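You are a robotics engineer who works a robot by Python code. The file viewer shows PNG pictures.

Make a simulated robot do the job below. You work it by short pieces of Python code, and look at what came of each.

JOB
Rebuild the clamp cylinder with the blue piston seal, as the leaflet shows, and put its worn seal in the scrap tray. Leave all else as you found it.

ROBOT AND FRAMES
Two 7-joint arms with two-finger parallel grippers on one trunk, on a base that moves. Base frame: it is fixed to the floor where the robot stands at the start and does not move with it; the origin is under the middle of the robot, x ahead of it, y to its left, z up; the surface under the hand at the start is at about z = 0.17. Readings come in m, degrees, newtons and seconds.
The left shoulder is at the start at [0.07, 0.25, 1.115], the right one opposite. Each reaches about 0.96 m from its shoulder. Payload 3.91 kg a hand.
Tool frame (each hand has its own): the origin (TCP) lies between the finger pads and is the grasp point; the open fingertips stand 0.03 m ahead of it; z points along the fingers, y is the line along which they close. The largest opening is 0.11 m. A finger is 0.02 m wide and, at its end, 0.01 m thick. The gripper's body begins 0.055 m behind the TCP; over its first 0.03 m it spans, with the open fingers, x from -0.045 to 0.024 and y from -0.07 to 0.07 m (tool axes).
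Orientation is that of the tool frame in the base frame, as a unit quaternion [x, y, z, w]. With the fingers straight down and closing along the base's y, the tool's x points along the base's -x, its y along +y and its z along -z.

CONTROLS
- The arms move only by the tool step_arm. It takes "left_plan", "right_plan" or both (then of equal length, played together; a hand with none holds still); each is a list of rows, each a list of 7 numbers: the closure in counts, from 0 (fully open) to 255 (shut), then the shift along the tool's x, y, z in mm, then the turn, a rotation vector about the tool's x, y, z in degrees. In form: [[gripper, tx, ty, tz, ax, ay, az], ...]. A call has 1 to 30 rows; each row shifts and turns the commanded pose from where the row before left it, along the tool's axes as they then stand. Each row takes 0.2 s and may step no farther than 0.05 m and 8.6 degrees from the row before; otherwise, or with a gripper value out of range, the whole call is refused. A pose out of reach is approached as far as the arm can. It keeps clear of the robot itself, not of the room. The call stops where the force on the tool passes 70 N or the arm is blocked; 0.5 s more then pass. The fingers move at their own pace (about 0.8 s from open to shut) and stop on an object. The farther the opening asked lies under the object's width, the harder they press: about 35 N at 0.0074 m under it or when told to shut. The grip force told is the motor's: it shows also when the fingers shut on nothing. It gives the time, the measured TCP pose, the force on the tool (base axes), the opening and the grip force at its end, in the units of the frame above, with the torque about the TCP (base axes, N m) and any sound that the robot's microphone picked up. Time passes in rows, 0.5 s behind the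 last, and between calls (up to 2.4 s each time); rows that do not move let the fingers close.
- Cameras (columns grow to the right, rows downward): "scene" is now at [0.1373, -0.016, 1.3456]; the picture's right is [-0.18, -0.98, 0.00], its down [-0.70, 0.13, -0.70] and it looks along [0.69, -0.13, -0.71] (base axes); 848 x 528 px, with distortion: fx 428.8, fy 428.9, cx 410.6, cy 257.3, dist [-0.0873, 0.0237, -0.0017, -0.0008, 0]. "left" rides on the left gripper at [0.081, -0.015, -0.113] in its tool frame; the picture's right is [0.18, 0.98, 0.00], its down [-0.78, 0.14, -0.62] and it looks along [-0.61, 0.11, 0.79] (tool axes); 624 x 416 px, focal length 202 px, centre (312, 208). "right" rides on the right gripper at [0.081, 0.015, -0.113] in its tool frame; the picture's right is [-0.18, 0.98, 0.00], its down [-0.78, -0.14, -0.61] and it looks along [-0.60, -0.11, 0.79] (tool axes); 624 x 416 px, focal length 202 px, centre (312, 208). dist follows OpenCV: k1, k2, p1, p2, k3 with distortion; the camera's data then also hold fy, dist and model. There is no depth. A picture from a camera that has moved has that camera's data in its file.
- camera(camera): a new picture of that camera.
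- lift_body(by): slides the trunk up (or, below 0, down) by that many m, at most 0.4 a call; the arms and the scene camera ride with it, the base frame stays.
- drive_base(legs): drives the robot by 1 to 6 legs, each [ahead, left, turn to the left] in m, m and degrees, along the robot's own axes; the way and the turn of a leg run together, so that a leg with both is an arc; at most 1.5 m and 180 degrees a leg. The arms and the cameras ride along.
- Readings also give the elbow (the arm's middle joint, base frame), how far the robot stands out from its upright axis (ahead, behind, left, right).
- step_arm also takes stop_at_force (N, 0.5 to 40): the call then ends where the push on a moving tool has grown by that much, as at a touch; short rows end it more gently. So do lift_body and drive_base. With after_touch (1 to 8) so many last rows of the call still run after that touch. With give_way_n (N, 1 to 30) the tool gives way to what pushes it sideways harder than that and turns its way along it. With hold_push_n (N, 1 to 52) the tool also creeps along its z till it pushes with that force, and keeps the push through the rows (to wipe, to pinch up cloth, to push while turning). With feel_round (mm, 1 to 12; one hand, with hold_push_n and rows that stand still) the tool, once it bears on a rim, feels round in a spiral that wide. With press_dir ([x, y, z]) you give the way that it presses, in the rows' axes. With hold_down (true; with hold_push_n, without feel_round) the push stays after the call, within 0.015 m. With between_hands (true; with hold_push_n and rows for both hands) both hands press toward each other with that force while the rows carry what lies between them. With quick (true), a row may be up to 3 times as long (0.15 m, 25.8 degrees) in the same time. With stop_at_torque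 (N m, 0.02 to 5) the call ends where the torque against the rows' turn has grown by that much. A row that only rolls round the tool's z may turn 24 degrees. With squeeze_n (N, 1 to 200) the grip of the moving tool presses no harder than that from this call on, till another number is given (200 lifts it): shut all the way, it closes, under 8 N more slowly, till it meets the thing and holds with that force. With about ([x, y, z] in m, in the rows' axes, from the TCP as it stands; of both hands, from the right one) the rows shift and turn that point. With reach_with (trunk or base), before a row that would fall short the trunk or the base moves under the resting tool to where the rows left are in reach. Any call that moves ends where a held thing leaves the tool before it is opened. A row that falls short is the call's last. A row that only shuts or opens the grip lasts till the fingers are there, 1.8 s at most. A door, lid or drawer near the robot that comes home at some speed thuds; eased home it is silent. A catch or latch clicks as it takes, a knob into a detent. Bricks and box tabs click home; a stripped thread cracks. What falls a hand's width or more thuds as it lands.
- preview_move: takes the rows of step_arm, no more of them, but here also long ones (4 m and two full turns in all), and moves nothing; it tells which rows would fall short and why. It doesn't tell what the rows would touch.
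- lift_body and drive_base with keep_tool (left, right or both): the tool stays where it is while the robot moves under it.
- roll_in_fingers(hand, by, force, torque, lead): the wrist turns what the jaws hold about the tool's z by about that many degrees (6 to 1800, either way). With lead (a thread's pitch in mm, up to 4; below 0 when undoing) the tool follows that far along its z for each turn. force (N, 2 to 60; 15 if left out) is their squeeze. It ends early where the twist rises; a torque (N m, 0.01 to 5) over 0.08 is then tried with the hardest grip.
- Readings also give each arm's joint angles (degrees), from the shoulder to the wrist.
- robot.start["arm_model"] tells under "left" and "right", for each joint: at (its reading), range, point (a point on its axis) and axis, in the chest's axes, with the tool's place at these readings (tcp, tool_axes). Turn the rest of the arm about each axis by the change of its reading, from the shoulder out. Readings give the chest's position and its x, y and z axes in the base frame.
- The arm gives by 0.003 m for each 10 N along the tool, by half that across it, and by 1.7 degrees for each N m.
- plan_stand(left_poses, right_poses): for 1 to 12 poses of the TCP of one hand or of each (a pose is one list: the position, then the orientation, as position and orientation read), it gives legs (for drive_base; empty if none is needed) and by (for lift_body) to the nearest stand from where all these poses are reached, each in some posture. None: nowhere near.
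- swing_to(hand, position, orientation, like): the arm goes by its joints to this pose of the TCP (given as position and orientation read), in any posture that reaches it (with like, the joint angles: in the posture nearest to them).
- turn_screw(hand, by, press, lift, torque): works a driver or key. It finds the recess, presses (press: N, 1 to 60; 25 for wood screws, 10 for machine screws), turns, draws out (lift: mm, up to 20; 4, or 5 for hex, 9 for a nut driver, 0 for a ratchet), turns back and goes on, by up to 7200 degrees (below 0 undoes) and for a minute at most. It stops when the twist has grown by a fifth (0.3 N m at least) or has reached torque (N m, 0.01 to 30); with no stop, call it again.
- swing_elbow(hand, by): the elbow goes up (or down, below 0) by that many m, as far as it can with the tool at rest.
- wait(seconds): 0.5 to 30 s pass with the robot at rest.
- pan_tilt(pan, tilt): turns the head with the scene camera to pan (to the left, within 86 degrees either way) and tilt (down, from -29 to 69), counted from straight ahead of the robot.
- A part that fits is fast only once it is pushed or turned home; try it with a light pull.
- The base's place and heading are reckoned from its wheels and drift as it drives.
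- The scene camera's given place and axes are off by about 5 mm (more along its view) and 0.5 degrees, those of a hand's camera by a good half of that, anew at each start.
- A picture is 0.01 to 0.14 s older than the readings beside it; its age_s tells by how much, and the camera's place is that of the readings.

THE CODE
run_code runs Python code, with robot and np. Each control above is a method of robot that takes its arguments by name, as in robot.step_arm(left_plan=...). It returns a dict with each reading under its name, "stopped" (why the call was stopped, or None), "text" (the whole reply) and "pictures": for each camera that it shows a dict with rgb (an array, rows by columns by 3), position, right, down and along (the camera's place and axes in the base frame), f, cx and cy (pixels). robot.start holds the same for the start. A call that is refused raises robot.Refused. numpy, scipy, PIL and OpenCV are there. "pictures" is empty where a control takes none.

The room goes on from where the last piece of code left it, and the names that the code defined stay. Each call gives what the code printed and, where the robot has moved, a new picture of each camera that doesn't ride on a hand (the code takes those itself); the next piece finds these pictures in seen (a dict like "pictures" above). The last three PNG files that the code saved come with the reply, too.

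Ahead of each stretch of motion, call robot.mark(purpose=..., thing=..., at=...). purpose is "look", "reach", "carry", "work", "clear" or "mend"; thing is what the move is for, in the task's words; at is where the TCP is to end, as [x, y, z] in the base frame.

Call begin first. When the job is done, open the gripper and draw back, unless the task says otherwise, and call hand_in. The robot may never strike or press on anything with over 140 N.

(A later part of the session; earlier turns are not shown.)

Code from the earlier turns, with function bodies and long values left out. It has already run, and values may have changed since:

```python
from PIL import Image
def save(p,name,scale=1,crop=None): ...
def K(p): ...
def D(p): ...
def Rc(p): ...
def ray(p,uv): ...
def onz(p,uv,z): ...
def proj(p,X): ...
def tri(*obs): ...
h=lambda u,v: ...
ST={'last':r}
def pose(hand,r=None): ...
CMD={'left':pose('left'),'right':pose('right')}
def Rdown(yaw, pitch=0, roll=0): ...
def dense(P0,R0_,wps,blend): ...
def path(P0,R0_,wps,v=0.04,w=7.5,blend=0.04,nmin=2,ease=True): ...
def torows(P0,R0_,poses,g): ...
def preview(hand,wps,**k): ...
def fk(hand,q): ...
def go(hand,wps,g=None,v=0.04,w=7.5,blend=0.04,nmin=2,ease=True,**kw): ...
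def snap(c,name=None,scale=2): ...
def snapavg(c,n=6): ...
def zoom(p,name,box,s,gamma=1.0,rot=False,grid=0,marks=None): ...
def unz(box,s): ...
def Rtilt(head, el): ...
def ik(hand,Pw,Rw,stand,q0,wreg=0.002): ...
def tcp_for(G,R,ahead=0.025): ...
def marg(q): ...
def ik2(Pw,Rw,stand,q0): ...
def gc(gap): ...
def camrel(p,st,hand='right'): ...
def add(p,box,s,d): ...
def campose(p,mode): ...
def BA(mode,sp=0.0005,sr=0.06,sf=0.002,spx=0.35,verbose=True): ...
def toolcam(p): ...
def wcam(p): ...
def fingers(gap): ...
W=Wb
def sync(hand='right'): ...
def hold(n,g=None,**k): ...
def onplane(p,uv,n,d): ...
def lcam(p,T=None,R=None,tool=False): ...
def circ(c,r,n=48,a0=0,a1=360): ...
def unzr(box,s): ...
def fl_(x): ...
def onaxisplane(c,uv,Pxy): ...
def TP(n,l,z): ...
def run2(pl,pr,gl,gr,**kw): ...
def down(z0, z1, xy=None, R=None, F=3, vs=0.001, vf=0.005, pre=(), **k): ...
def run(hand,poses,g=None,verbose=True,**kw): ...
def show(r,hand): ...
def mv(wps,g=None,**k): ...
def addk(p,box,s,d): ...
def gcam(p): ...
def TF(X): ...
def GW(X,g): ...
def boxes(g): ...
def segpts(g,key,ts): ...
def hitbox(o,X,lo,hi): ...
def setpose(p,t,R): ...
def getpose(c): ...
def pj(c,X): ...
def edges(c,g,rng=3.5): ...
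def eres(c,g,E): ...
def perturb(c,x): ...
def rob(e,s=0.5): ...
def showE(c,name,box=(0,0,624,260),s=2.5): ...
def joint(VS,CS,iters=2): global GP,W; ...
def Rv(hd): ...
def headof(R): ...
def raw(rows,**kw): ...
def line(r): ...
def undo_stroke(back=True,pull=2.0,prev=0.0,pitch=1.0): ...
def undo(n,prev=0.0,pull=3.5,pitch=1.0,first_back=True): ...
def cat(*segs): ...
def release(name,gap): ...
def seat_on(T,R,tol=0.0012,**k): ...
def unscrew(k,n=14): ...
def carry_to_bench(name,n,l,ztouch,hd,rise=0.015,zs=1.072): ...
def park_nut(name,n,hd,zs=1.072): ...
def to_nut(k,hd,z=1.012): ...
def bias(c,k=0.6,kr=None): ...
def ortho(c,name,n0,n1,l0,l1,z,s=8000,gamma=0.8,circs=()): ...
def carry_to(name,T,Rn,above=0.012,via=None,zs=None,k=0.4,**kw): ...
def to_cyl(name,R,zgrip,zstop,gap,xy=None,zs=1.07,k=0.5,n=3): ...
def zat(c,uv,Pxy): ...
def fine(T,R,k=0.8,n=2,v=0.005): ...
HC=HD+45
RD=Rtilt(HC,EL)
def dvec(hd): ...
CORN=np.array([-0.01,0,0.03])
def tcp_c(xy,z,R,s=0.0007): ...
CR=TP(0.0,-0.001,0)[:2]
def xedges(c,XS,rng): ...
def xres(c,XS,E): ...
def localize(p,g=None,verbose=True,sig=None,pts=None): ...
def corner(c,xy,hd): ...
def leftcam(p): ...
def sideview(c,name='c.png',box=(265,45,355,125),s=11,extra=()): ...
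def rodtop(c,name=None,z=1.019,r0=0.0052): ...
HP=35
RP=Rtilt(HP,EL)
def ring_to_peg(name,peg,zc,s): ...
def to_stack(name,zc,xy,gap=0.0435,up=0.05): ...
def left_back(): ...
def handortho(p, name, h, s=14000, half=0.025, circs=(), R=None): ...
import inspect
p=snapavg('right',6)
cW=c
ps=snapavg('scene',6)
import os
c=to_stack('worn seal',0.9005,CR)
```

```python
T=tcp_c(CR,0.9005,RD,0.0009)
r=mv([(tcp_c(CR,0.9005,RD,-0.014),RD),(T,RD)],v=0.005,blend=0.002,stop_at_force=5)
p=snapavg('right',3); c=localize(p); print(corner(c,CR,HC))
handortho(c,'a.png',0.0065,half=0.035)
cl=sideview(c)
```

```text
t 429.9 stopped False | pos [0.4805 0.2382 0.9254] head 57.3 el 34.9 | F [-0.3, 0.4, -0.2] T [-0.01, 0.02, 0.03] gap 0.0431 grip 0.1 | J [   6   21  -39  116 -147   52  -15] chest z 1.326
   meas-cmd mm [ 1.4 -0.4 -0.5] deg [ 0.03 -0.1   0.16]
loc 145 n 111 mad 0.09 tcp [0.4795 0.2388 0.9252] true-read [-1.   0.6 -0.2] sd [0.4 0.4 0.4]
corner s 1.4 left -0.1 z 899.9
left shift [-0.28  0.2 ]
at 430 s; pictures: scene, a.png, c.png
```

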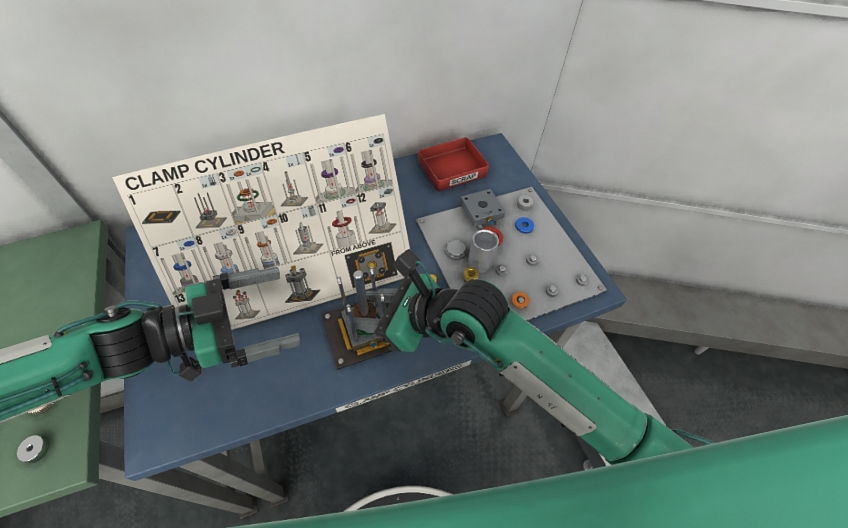

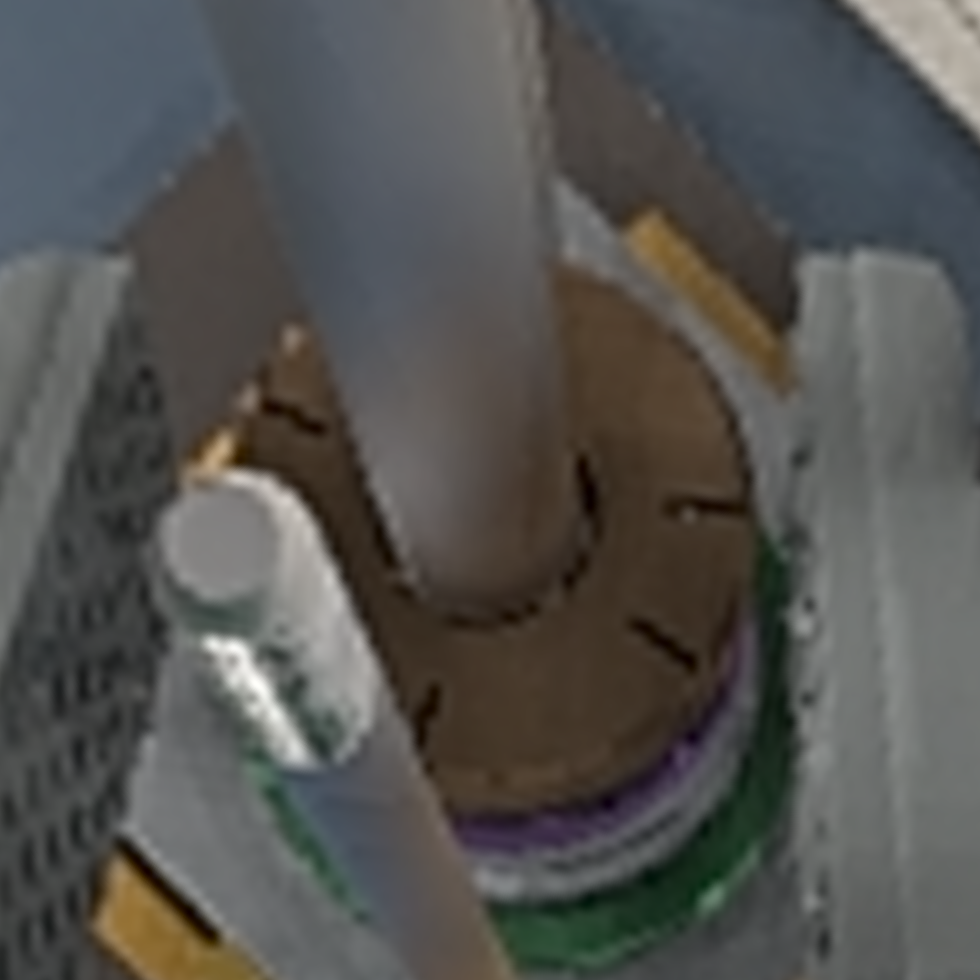

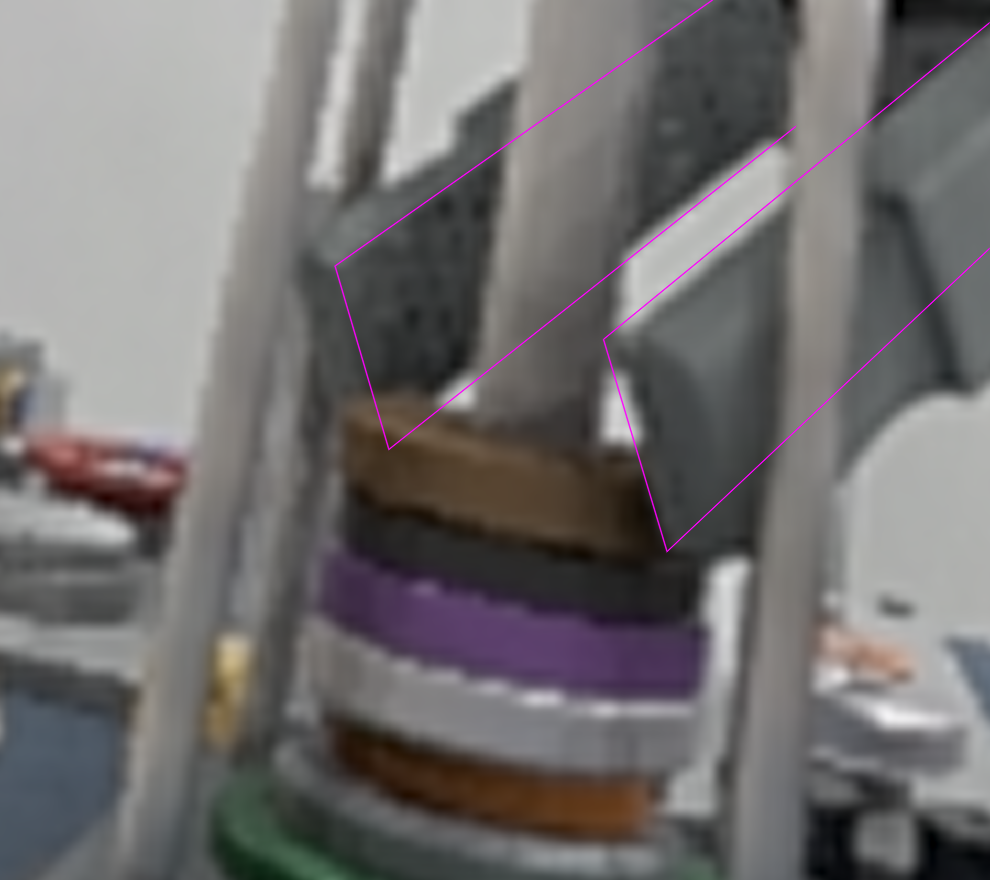

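```python
robot.mark(purpose="carry",thing="worn seal",at=tcp_c(CR,1.036,RD,0.0009).tolist())
r=hold(1,g=255,squeeze_n=14)
P0=CMD['right'][0]
r=mv([(P0+[0,0,0.012],RD)],v=0.003,stop_at_force=8)
p=snapavg('right',3); c=localize(p); print(corner(c,CR,HC))
handortho(c,'a.png',0.007,half=0.035)
cl=sideview(c,box=(265,50,355,140))
```

```text
t 430.9 stopped False | pos [0.4807 0.2381 0.9258] head 57.2 el 35.1 | F [-0.3, -0.4, 0.0] T [-0.03, -0.01, 0.04] gap 0.0373 grip 13.5 | J [   6   21  -39  116 -147   52  -14] chest z 1.326
   meas-cmd mm [ 1.6 -0.5 -0.1] deg [-0.05  0.03  0.13]
t 432.7 stopped False | pos [0.4796 0.2397 0.9372] head 57.2 el 35.1 | F [0.1, -0.2, 0.4] T [-0.02, -0.02, 0.0] gap 0.0373 grip 13.1 | J [   7   21  -39  117 -147   54  -14] chest z 1.326
   meas-cmd mm [ 0.5  1.1 -0.7] deg [-0.05  0.03  0.13]
loc 147 n 118 mad 0.10 tcp [0.4794 0.2391 0.9366] true-read [-0.2 -0.6 -0.6] sd [0.4 0.4 0.4]
corner s 1.5 left 0.1 z 911.2
left shift [-0.37 -0.03]
at 433 s; pictures: scene, a.png, c.png
```

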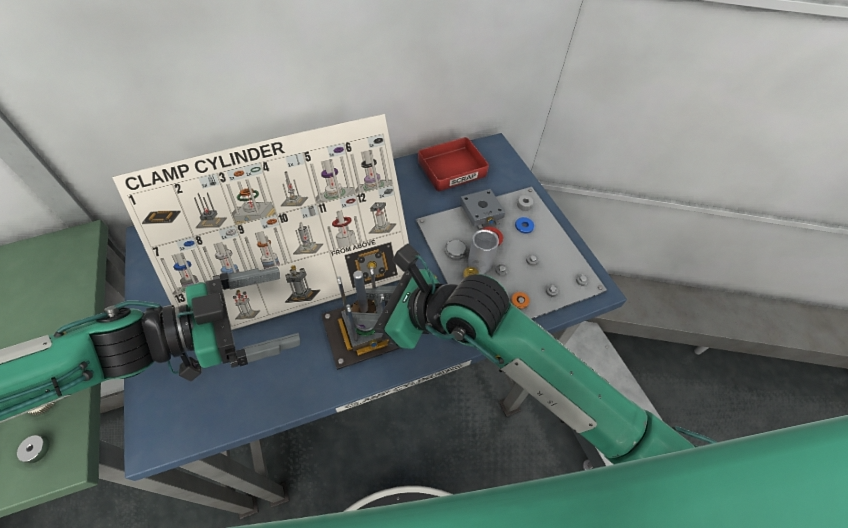

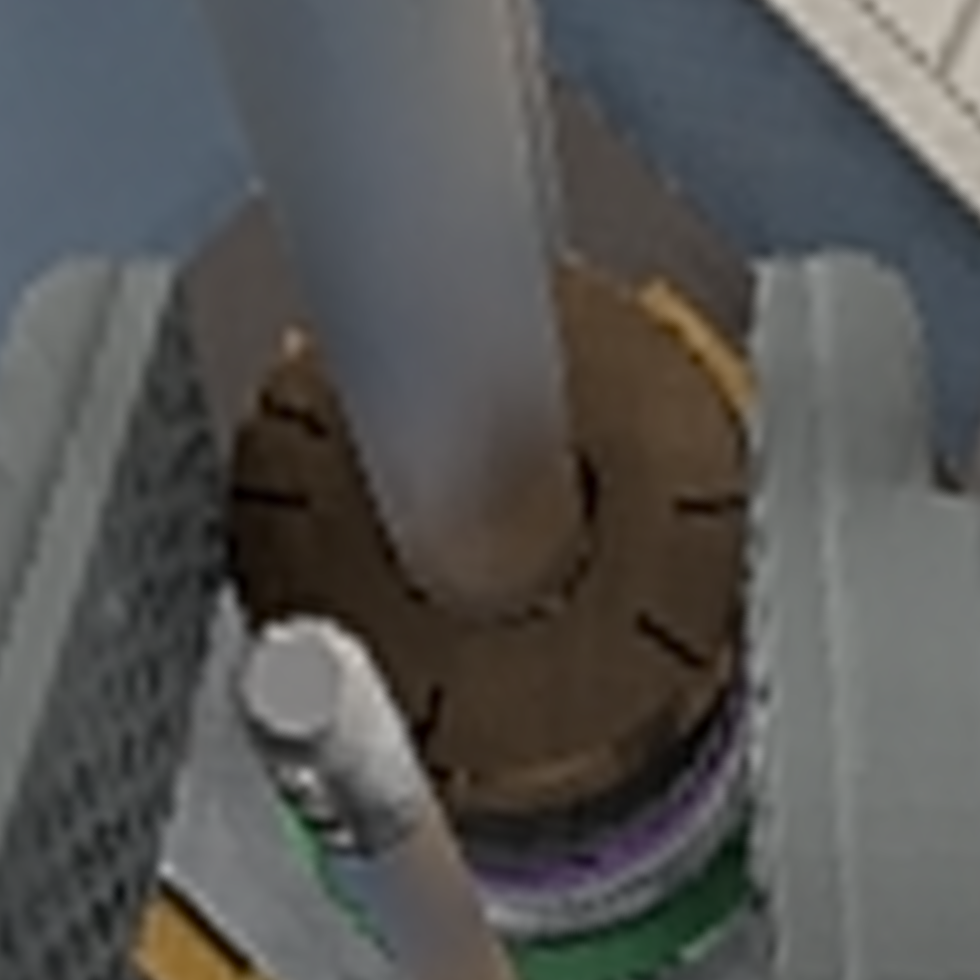

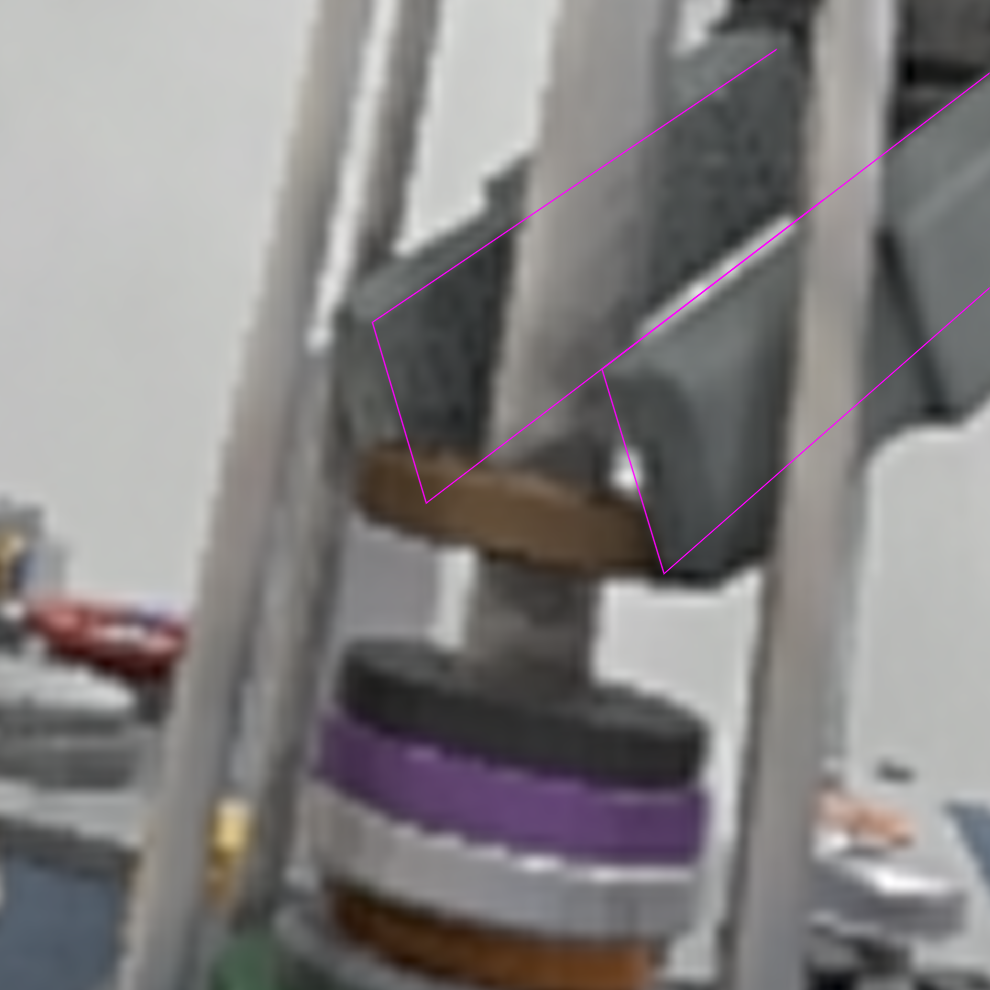

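```python
P0=CMD['right'][0]
r=mv([(np.r_[P0[:2],tcp_c(CR,1.033,RD)[2]],RD)],v=0.006,stop_at_force=6)
p=snapavg('right',4); c=localize(p); print(corner(c,CR,HC)); SW1=c
handortho(c,'a.png',0.007,half=0.03)
cl=sideview(c,box=(255,130,345,210))
ps=snapavg('scene',4); zoom(ps,'b.png',(400,120,510,210),9,0.9)
```

```text
t 439.0 stopped False | pos [0.4791 0.2382 1.0591] head 57.2 el 35.1 | F [0.5, 0.5, 0.6] T [-0.03, 0.03, 0.0] gap 0.0373 grip 13.7 | J [  16   19  -36  129 -145   72   -4] chest z 1.326
   meas-cmd mm [ 0.  -0.4  0.7] deg [-0.05  0.03  0.13]
loc 149 n 69 mad 0.06 tcp [0.4784 0.2378 1.0586] true-read [-0.7 -0.4 -0.5] sd [0.7 0.7 1. ]
corner s -0.2 left 0.2 z 1033.2
left shift [-0.43  0.14]
at 439 s; pictures: scene, a.png, c.png, b.png
```

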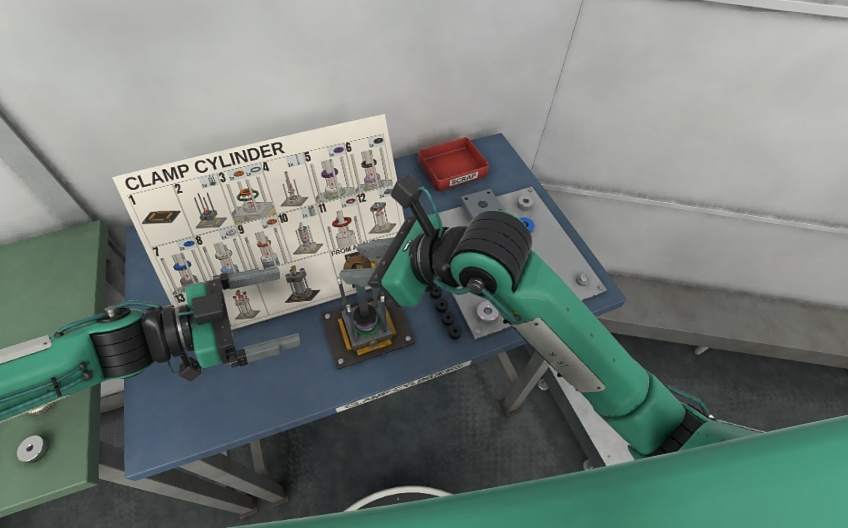

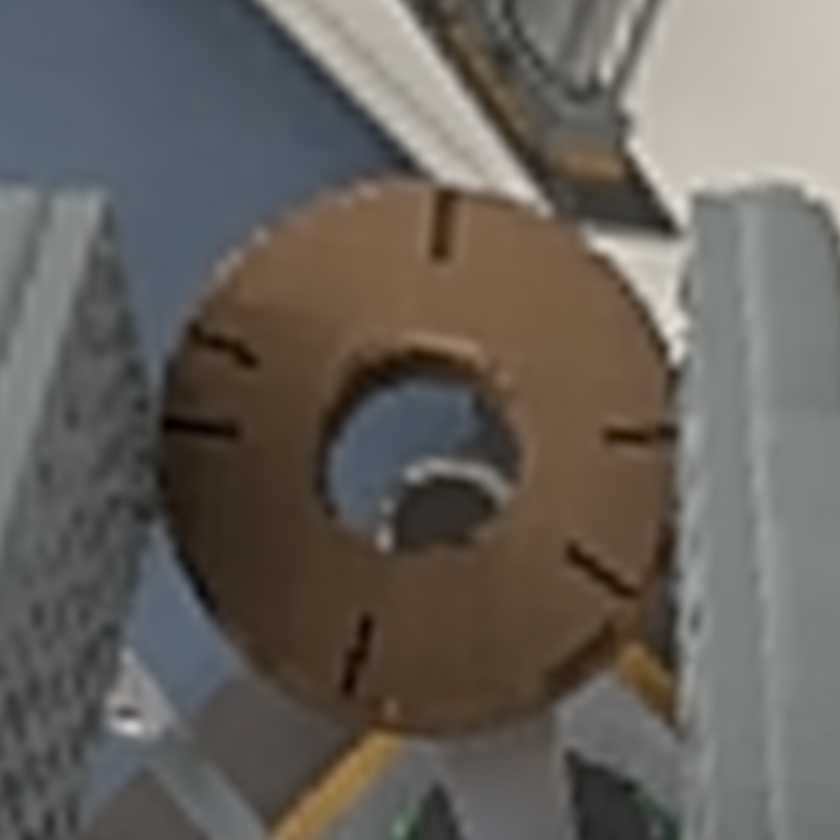

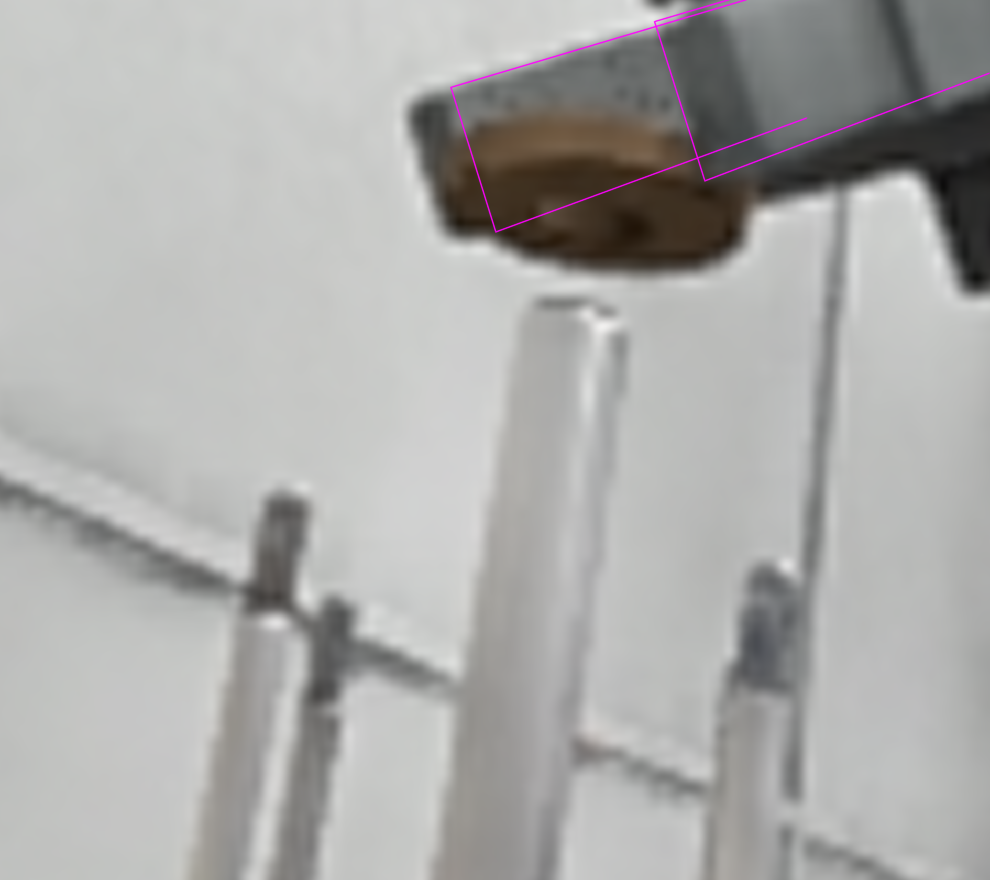

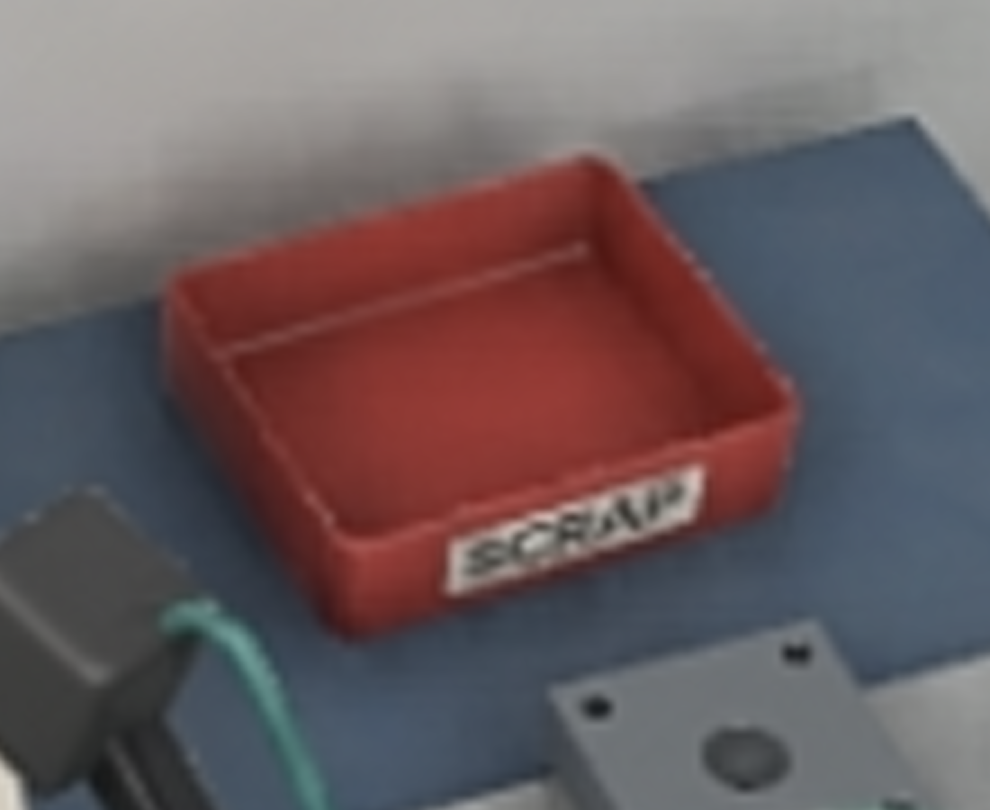

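```python
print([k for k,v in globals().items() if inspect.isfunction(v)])
print(W.keys()); print(CORN)
```

```text
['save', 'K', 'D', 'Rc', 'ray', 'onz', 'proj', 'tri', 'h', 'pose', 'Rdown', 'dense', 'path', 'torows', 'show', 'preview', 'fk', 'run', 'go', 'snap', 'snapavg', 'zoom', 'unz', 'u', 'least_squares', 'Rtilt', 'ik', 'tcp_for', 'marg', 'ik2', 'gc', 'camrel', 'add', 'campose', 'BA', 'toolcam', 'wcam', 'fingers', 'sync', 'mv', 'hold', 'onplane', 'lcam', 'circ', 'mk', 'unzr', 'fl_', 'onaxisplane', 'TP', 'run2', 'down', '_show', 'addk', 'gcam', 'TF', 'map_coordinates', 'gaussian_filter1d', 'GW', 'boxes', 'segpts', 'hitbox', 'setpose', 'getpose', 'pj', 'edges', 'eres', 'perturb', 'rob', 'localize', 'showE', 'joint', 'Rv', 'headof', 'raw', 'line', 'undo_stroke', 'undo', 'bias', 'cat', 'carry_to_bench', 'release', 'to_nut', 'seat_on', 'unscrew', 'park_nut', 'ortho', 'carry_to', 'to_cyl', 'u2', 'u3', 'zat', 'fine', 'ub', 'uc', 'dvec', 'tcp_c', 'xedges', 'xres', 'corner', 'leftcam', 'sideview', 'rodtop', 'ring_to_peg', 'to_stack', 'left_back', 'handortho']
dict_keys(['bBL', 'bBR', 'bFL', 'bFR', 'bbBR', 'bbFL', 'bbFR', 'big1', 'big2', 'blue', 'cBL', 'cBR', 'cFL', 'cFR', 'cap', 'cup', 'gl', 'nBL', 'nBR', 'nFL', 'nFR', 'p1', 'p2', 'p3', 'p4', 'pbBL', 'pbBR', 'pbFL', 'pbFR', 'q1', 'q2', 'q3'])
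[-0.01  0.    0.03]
at 439 s; pictures: none, as the robot has not moved
```

```python
print(np.round(TF(onz(ps,(414,280),0.8404)),3))
for z in (1.0,1.03,1.06,1.09): print(z,np.round(TF(onz(ps,(386,115),z)),3))
for uv in [(400+165/9,120+275/9),(400+595/9,120+152/9),(400+800/9,120+405/9),(400+345/9,120+540/9)]: print(np.round(TF(onz(ps,uv,0.877)),3))
for uv in [(400+345/9,120+640/9),(400+775/9,120+510/9)]: print(np.round(TF(onz(ps,uv,0.8404)),3))
```

```text
[ 0.058 -0.109  0.84 ]
1.0 [ 0.354 -0.158  1.   ]
1.03 [ 0.315 -0.146  1.03 ]
1.06 [ 0.276 -0.135  1.06 ]
1.09 [ 0.237 -0.124  1.09 ]
[ 0.362 -0.233  0.877]
[ 0.368 -0.357  0.877]
[ 0.263 -0.365  0.877]
[ 0.258 -0.24   0.877]
[ 0.259 -0.243  0.84 ]
[ 0.263 -0.364  0.84 ]
at 439 s; pictures: none, as the robot has not moved
```

```python
RT=Rtilt(28,50); TRAY=TP(0.318,-0.299,0)
T=tcp_c(TRAY,0.853,RT,0); robot.mark(purpose="carry",thing="worn seal",at=T.tolist())
R1=Rtilt(48,37); R2=Rtilt(36,42)
wps=[(tcp_c(TP(-0.005,-0.13,0),1.037,R1,0),R1),(tcp_c(TP(0.04,-0.29,0),1.02,R2,0),R2),(tcp_c(TP(0.30,-0.30,0),0.95,RT,0),RT),(T+[0,0,0.028],RT)]
preview('right',wps+[(T,RT)],v=0.04,blend=[0.05,0.07,0.04,0.01])
r=mv(wps,v=0.04,blend=[0.05,0.07,0.04])
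p=snapavg('right',3); Image.fromarray(p['rgb']).save('a.png')
ps=snapavg('scene',3); zoom(ps,'b.png',(400,110,530,230),8,0.9)
```

```text
18 rows
every row is in reach
t 443.0 stopped False | pos [0.8519 0.0234 0.9083] head 28.2 el 49.7 | F [-0.7, 0.2, 0.0] T [0.04, -0.03, 0.0] gap 0.0373 grip 13.7 | J [  47   13  -27   50 -138   52  -22] chest z 1.327
   meas-cmd mm [-0.  -0.  -2.1] deg [ 0.27 -0.2   0.16]
at 443 s; pictures: scene, a.png, b.png
```

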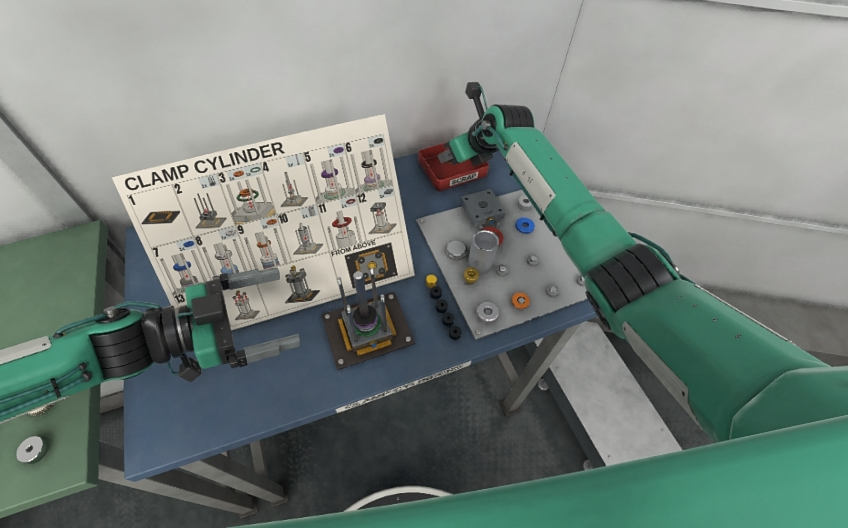

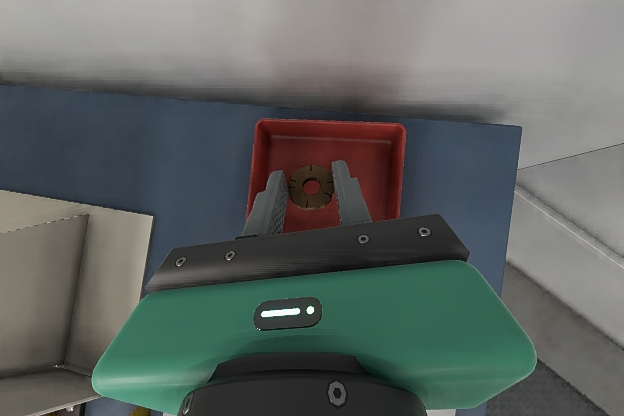

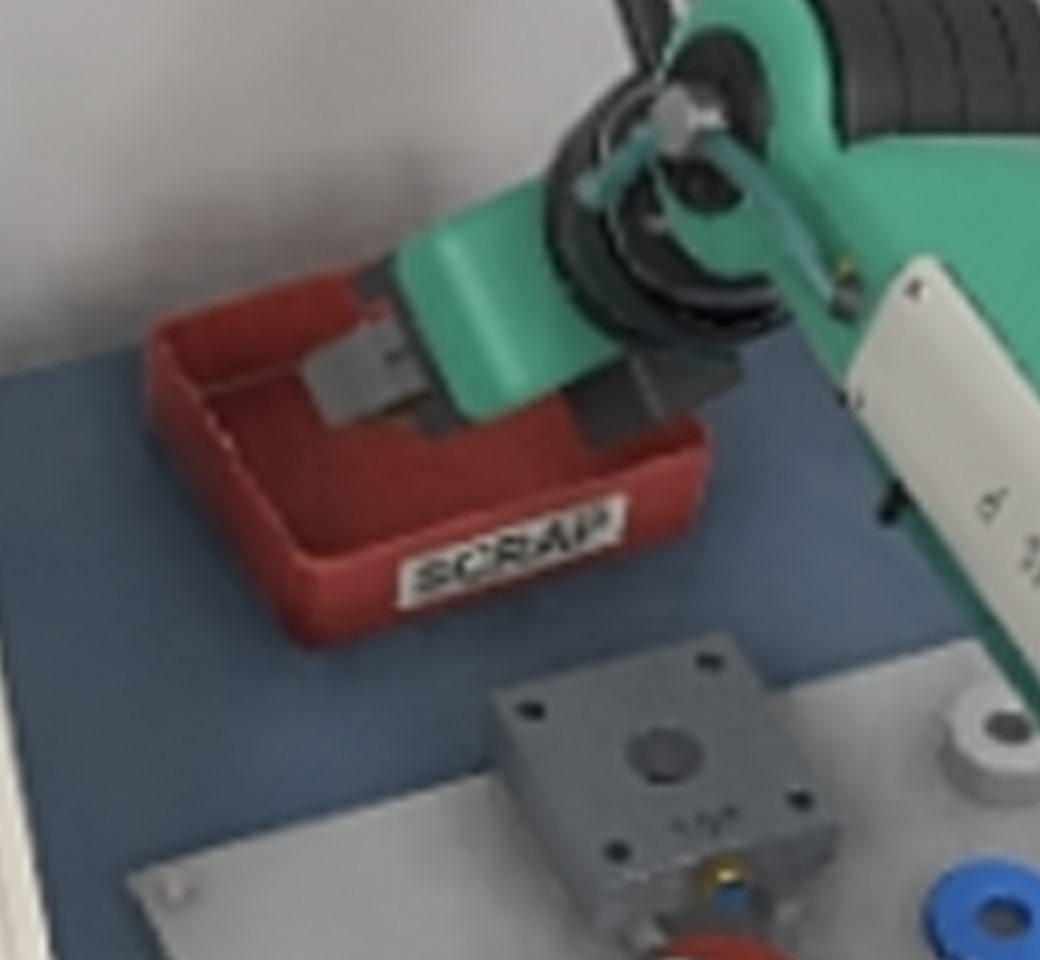

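```python
z=T[2]
r=down(z+0.006,z-0.004,F=3,vs=0.002,vf=0.005)
p=snapavg('right',3); Image.fromarray(p['rgb']).save('a.png')
ps=snapavg('scene',3); zoom(ps,'b.png',(400,110,530,230),8,0.9)
print(pose('right')[0]+pose('right')[1].apply(CORN))
```

```text
t 445.9 stopped True | pos [0.8534 0.0238 0.8795] head 28.2 el 49.8 | F [0.0, 0.4, 0.4] T [0.02, -0.03, 0.0] gap 0.0373 grip 13.2 | J [  47   12  -27   44 -136   48  -26] chest z 1.327
   >> stopped in row 11 (right hand): the force on the tool changed by as much as was asked; the commanded pose now lies on the row's line, as far along as the tool got
   meas-cmd mm [1.5 0.4 0. ] deg [ 0.25 -0.1   0.17]
[0.8637 0.0294 0.8501]
at 446 s; pictures: scene, a.png, b.png
```

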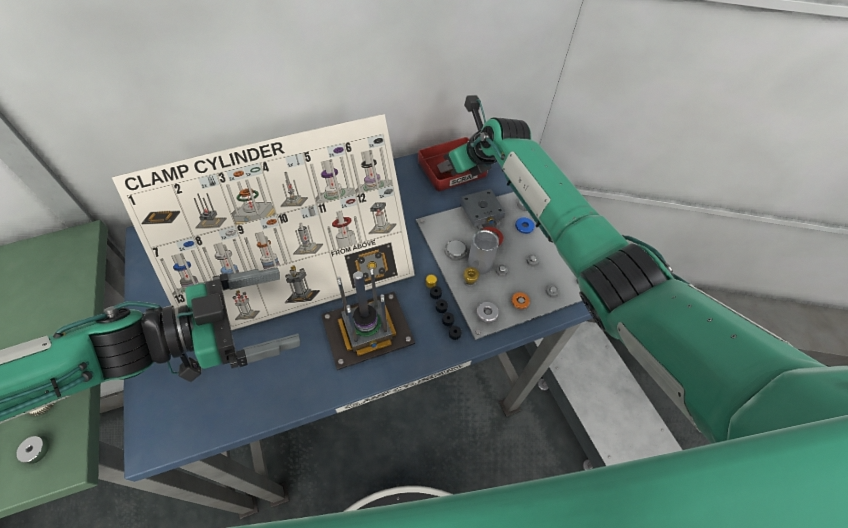

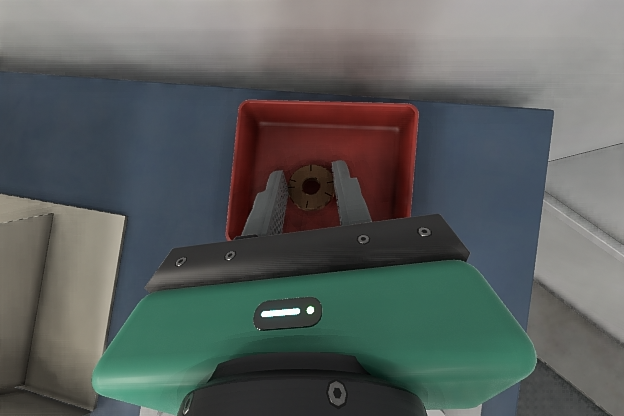

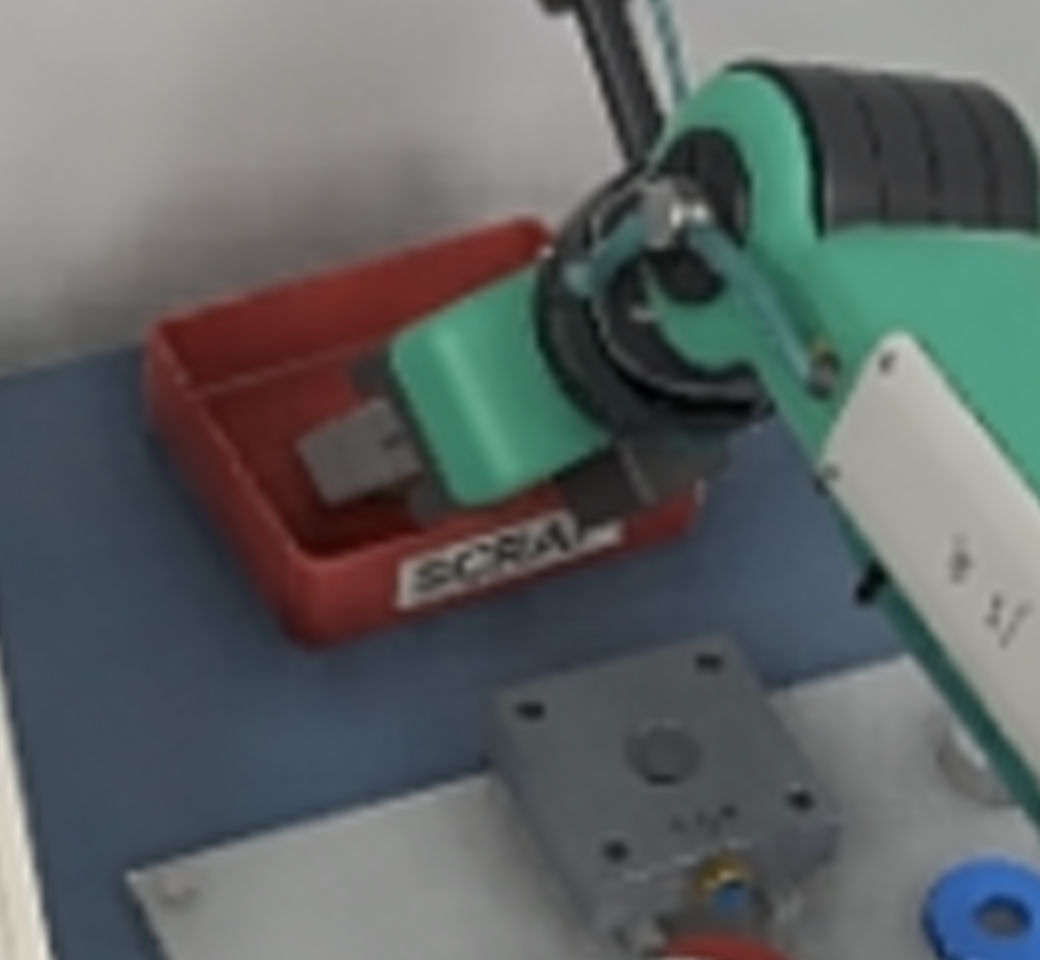

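```python
for k in ['blue','cup','big1','big2','q1','q2','q3','p1','p2','p3','p4']: print(k,np.round(TF(W[k]),4))
o=ortho(cW,'c.png',0.107-0.035,0.107+0.035,-0.375-0.035,-0.375+0.035,0.861,s=12000)
robot.mark(purpose="clear",thing="worn seal",at=(CMD['right'][0]+[0,0,0.07]).tolist())
r=hold(1,g=gc(0.05),verbose=False)
BL0=TP(0.104,-0.372,0)
robot.mark(purpose="reach",thing="blue piston seal",at=tcp_c(BL0,0.8545,RP).tolist())
P0=CMD['right'][0]; R3=Rtilt(32,42)
wps=[(P0+[-0.005,0,0.075],RT),(tcp_c(TP(0.13,-0.37,0),0.945,R3,0),R3),(tcp_c(BL0,0.882,RP,-0.003),RP)]
r=mv(wps,v=0.035,blend=[0.04,0.05])
p=snapavg('right',4); c=localize(p); print(bias(c,0.35),corner(c,BL0,HP)); Bl1=c
ortho(c,'a.png',0.107-0.035,0.107+0.035,-0.375-0.035,-0.375+0.035,0.861,s=12000)
Image.fromarray(p['rgb']).save('b.png')
```

```text
blue [ 0.1074 -0.3754  0.8553]
cup [ 0.1596 -0.4046  0.8632]
big1 [ 0.1013 -0.2152  0.8572]
big2 [ 0.1008 -0.2906  0.8559]
q1 [ 0.0258 -0.2102  0.857 ]
q2 [ 0.0261 -0.2785  0.8563]
q3 [ 0.0264 -0.3475  0.8544]
p1 [-0.0494 -0.2115  0.8566]
p2 [-0.0489 -0.279   0.8559]
p3 [-0.0486 -0.3472  0.8567]
p4 [-0.0484 -0.4151  0.856 ]
t 450.5 stopped False | pos [ 0.6526 -0.0978  0.9077] head 34.8 el 34.9 | F [-0.1, -0.8, -0.1] T [-0.01, 0.0, -0.02] gap 0.0501 grip 0.0 | J [  10   37  -13   91 -114   44  -35] chest z 1.3268
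   meas-cmd mm [2.2 2.1 0.3] deg [ 0.12 -0.03 -0.17]
loc 156 n 310 mad 0.14 tcp [ 0.6524 -0.0986  0.9083] true-read [-0.2 -0.8  0.6] sd [0.4 0.3 0.3]
[ 2.06  1.26  0.89  0.19  0.22 -0.1 ] corner s -0.6 left -0.1 z 882.9
at 451 s; pictures: scene, c.png, a.png, b.png
```

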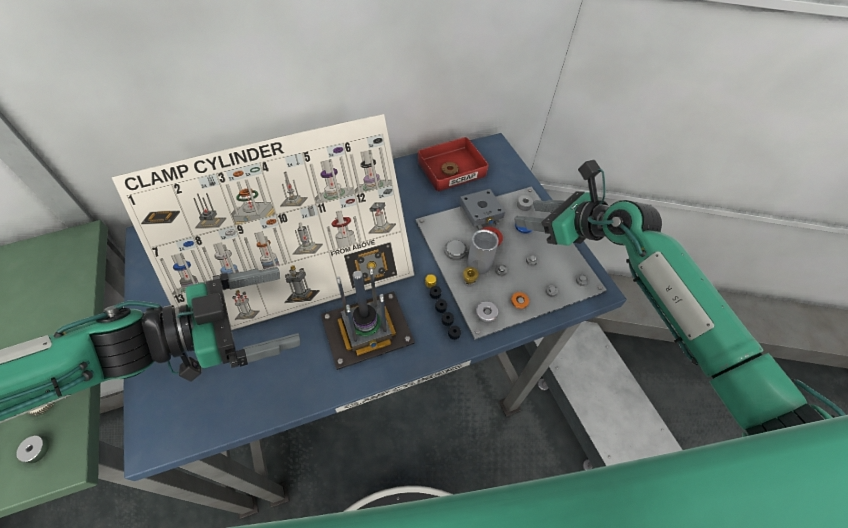

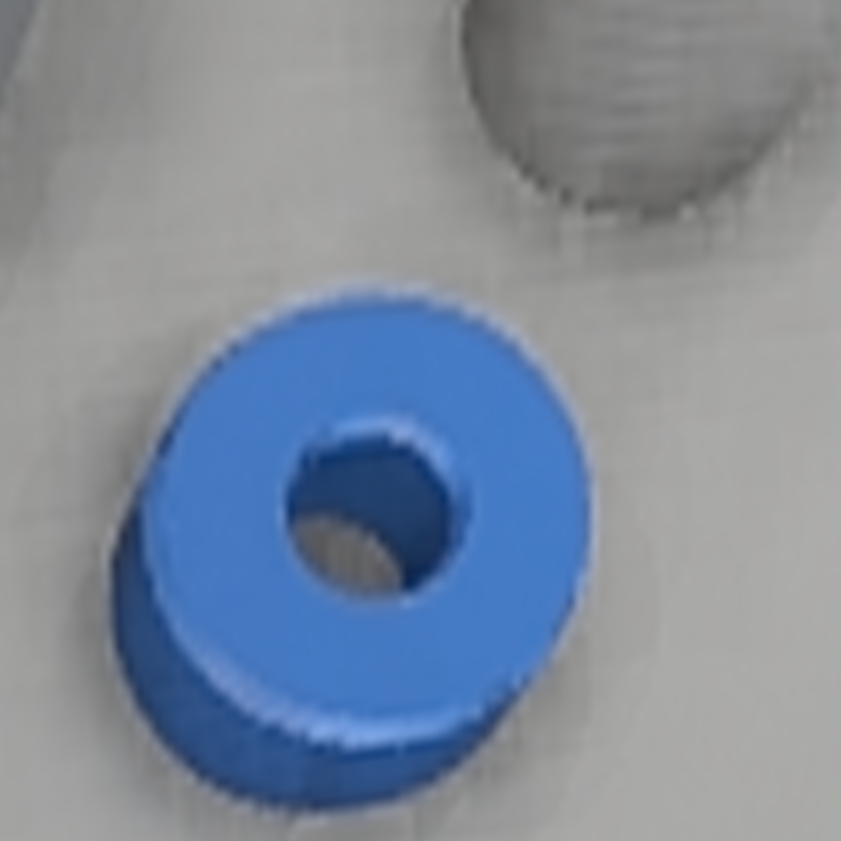

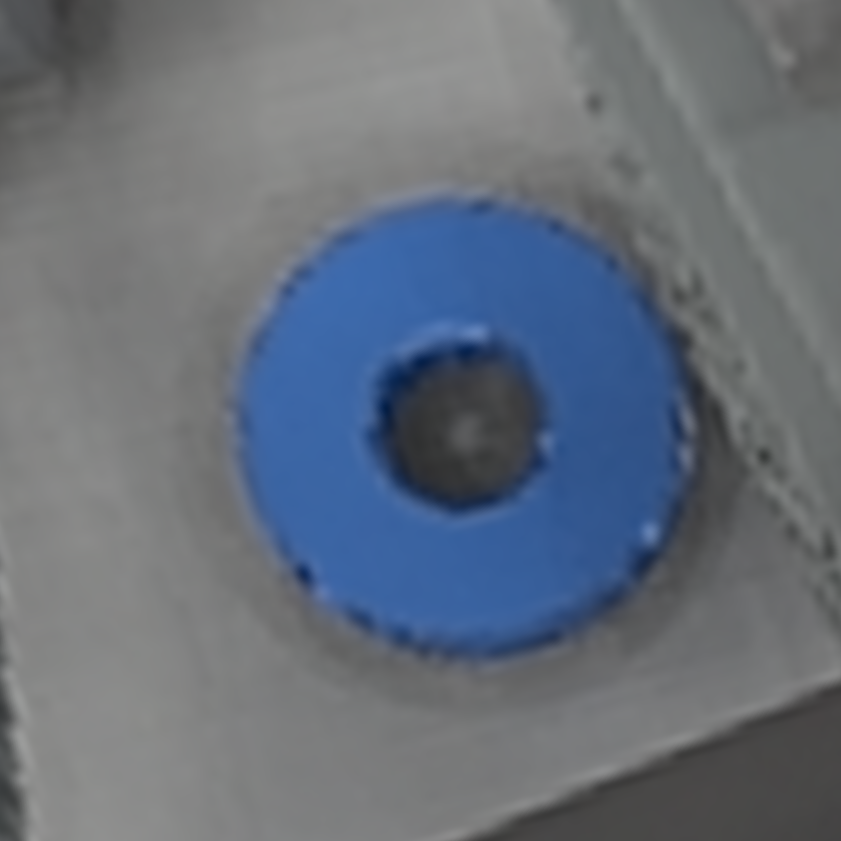

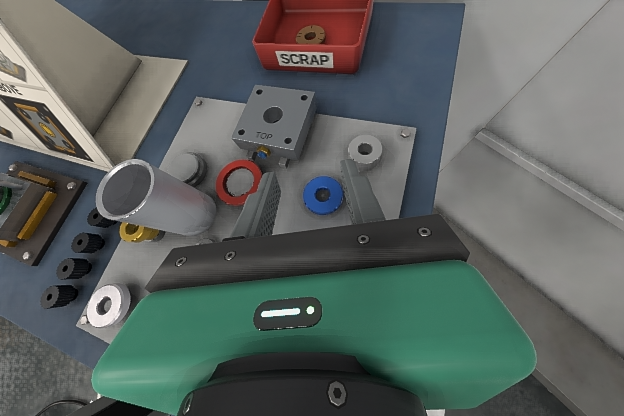

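```python
def o2uv(c,px,py,n1=0.142,l1=-0.34,z=0.861,s=12000):
    return pj(c,TP(n1-py/s,l1-px/s,z))[0]
X,e=tri((cW,o2uv(cW,372,512)),(Bl1,o2uv(Bl1,462,422))); print(np.round(TF(X),4),e)
n0,l0,z0=TF(X)
o1=ortho(cW,None,n0-0.03,n0+0.03,l0-0.03,l0+0.03,z0,s=10000,circs=[(n0,l0,0.0192),(n0,l0,0.008)])
o2=ortho(Bl1,None,n0-0.03,n0+0.03,l0-0.03,l0+0.03,z0,s=10000,circs=[(n0,l0,0.0192),(n0,l0,0.008)])
Image.fromarray(np.hstack([o1[:600,:600],o2[:600,:600]])).save('a.png')
zoom(cW,'b.png',(505,30,595,105),10,0.8,marks=[pj(cW,circ(np.r_[X[:2],zz],0.0192))[0] for zz in (z0,z0-0.008)]) if False else None
```

```text
[ 0.1094 -0.3769  0.8534] [np.float64(0.1), np.float64(0.1)]
at 451 s; pictures: a.png
```

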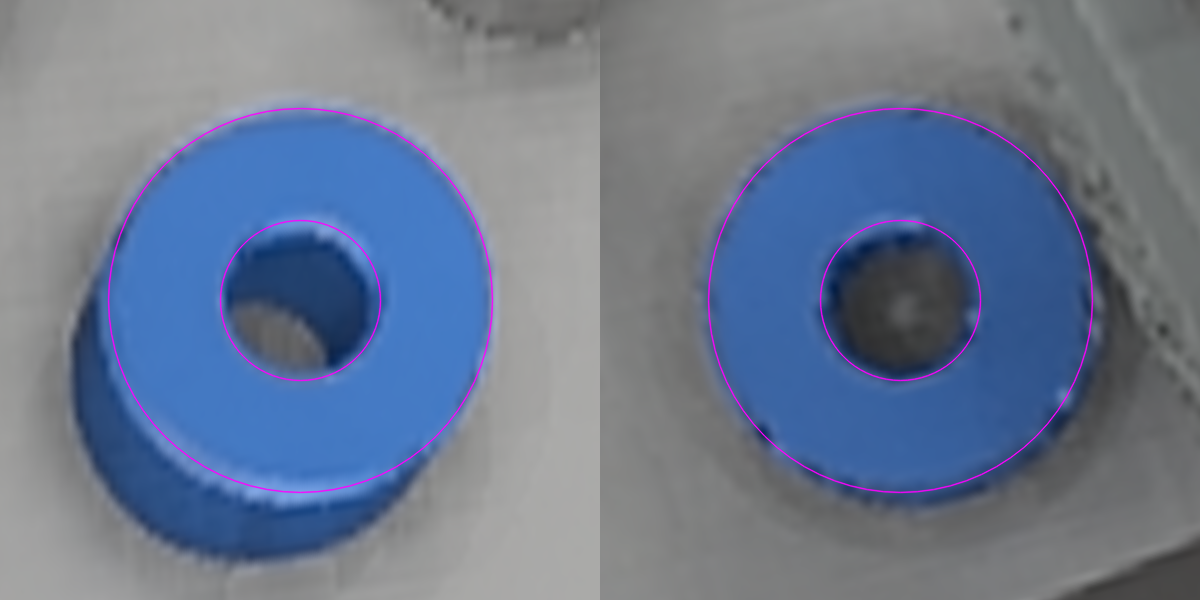

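```python
BL0=TP(0.1094,-0.3771,0)
T=tcp_c(BL0,0.8460,RP,0.0009); robot.mark(purpose="reach",thing="blue piston seal",at=T.tolist())
r=mv([(T+[0,0,0.02],RP),(T+[0,0,0.007],RP)],v=0.008,blend=0.008,verbose=False)
p=snapavg('right',3); c=localize(p); print(bias(c,0.75),corner(c,BL0,HP))
handortho(c,'a.png',0.8524-(c['tcp']+c['Rt'].apply(CORN))[2],half=0.03,R=RP,circs=[(0,0,0.02)])
Image.fromarray(p['rgb']).save('b.png')
```

```text
loc 157 n 167 mad 0.10 tcp [ 0.6611 -0.1021  0.8785] true-read [0.4 0.3 0.8] sd [0.5 0.3 0.3]
[ 1.17 -0.67  0.1   0.15  0.08 -0.07] corner s 1.5 left -1.2 z 853.1
at 452 s; pictures: scene, a.png, b.png
```

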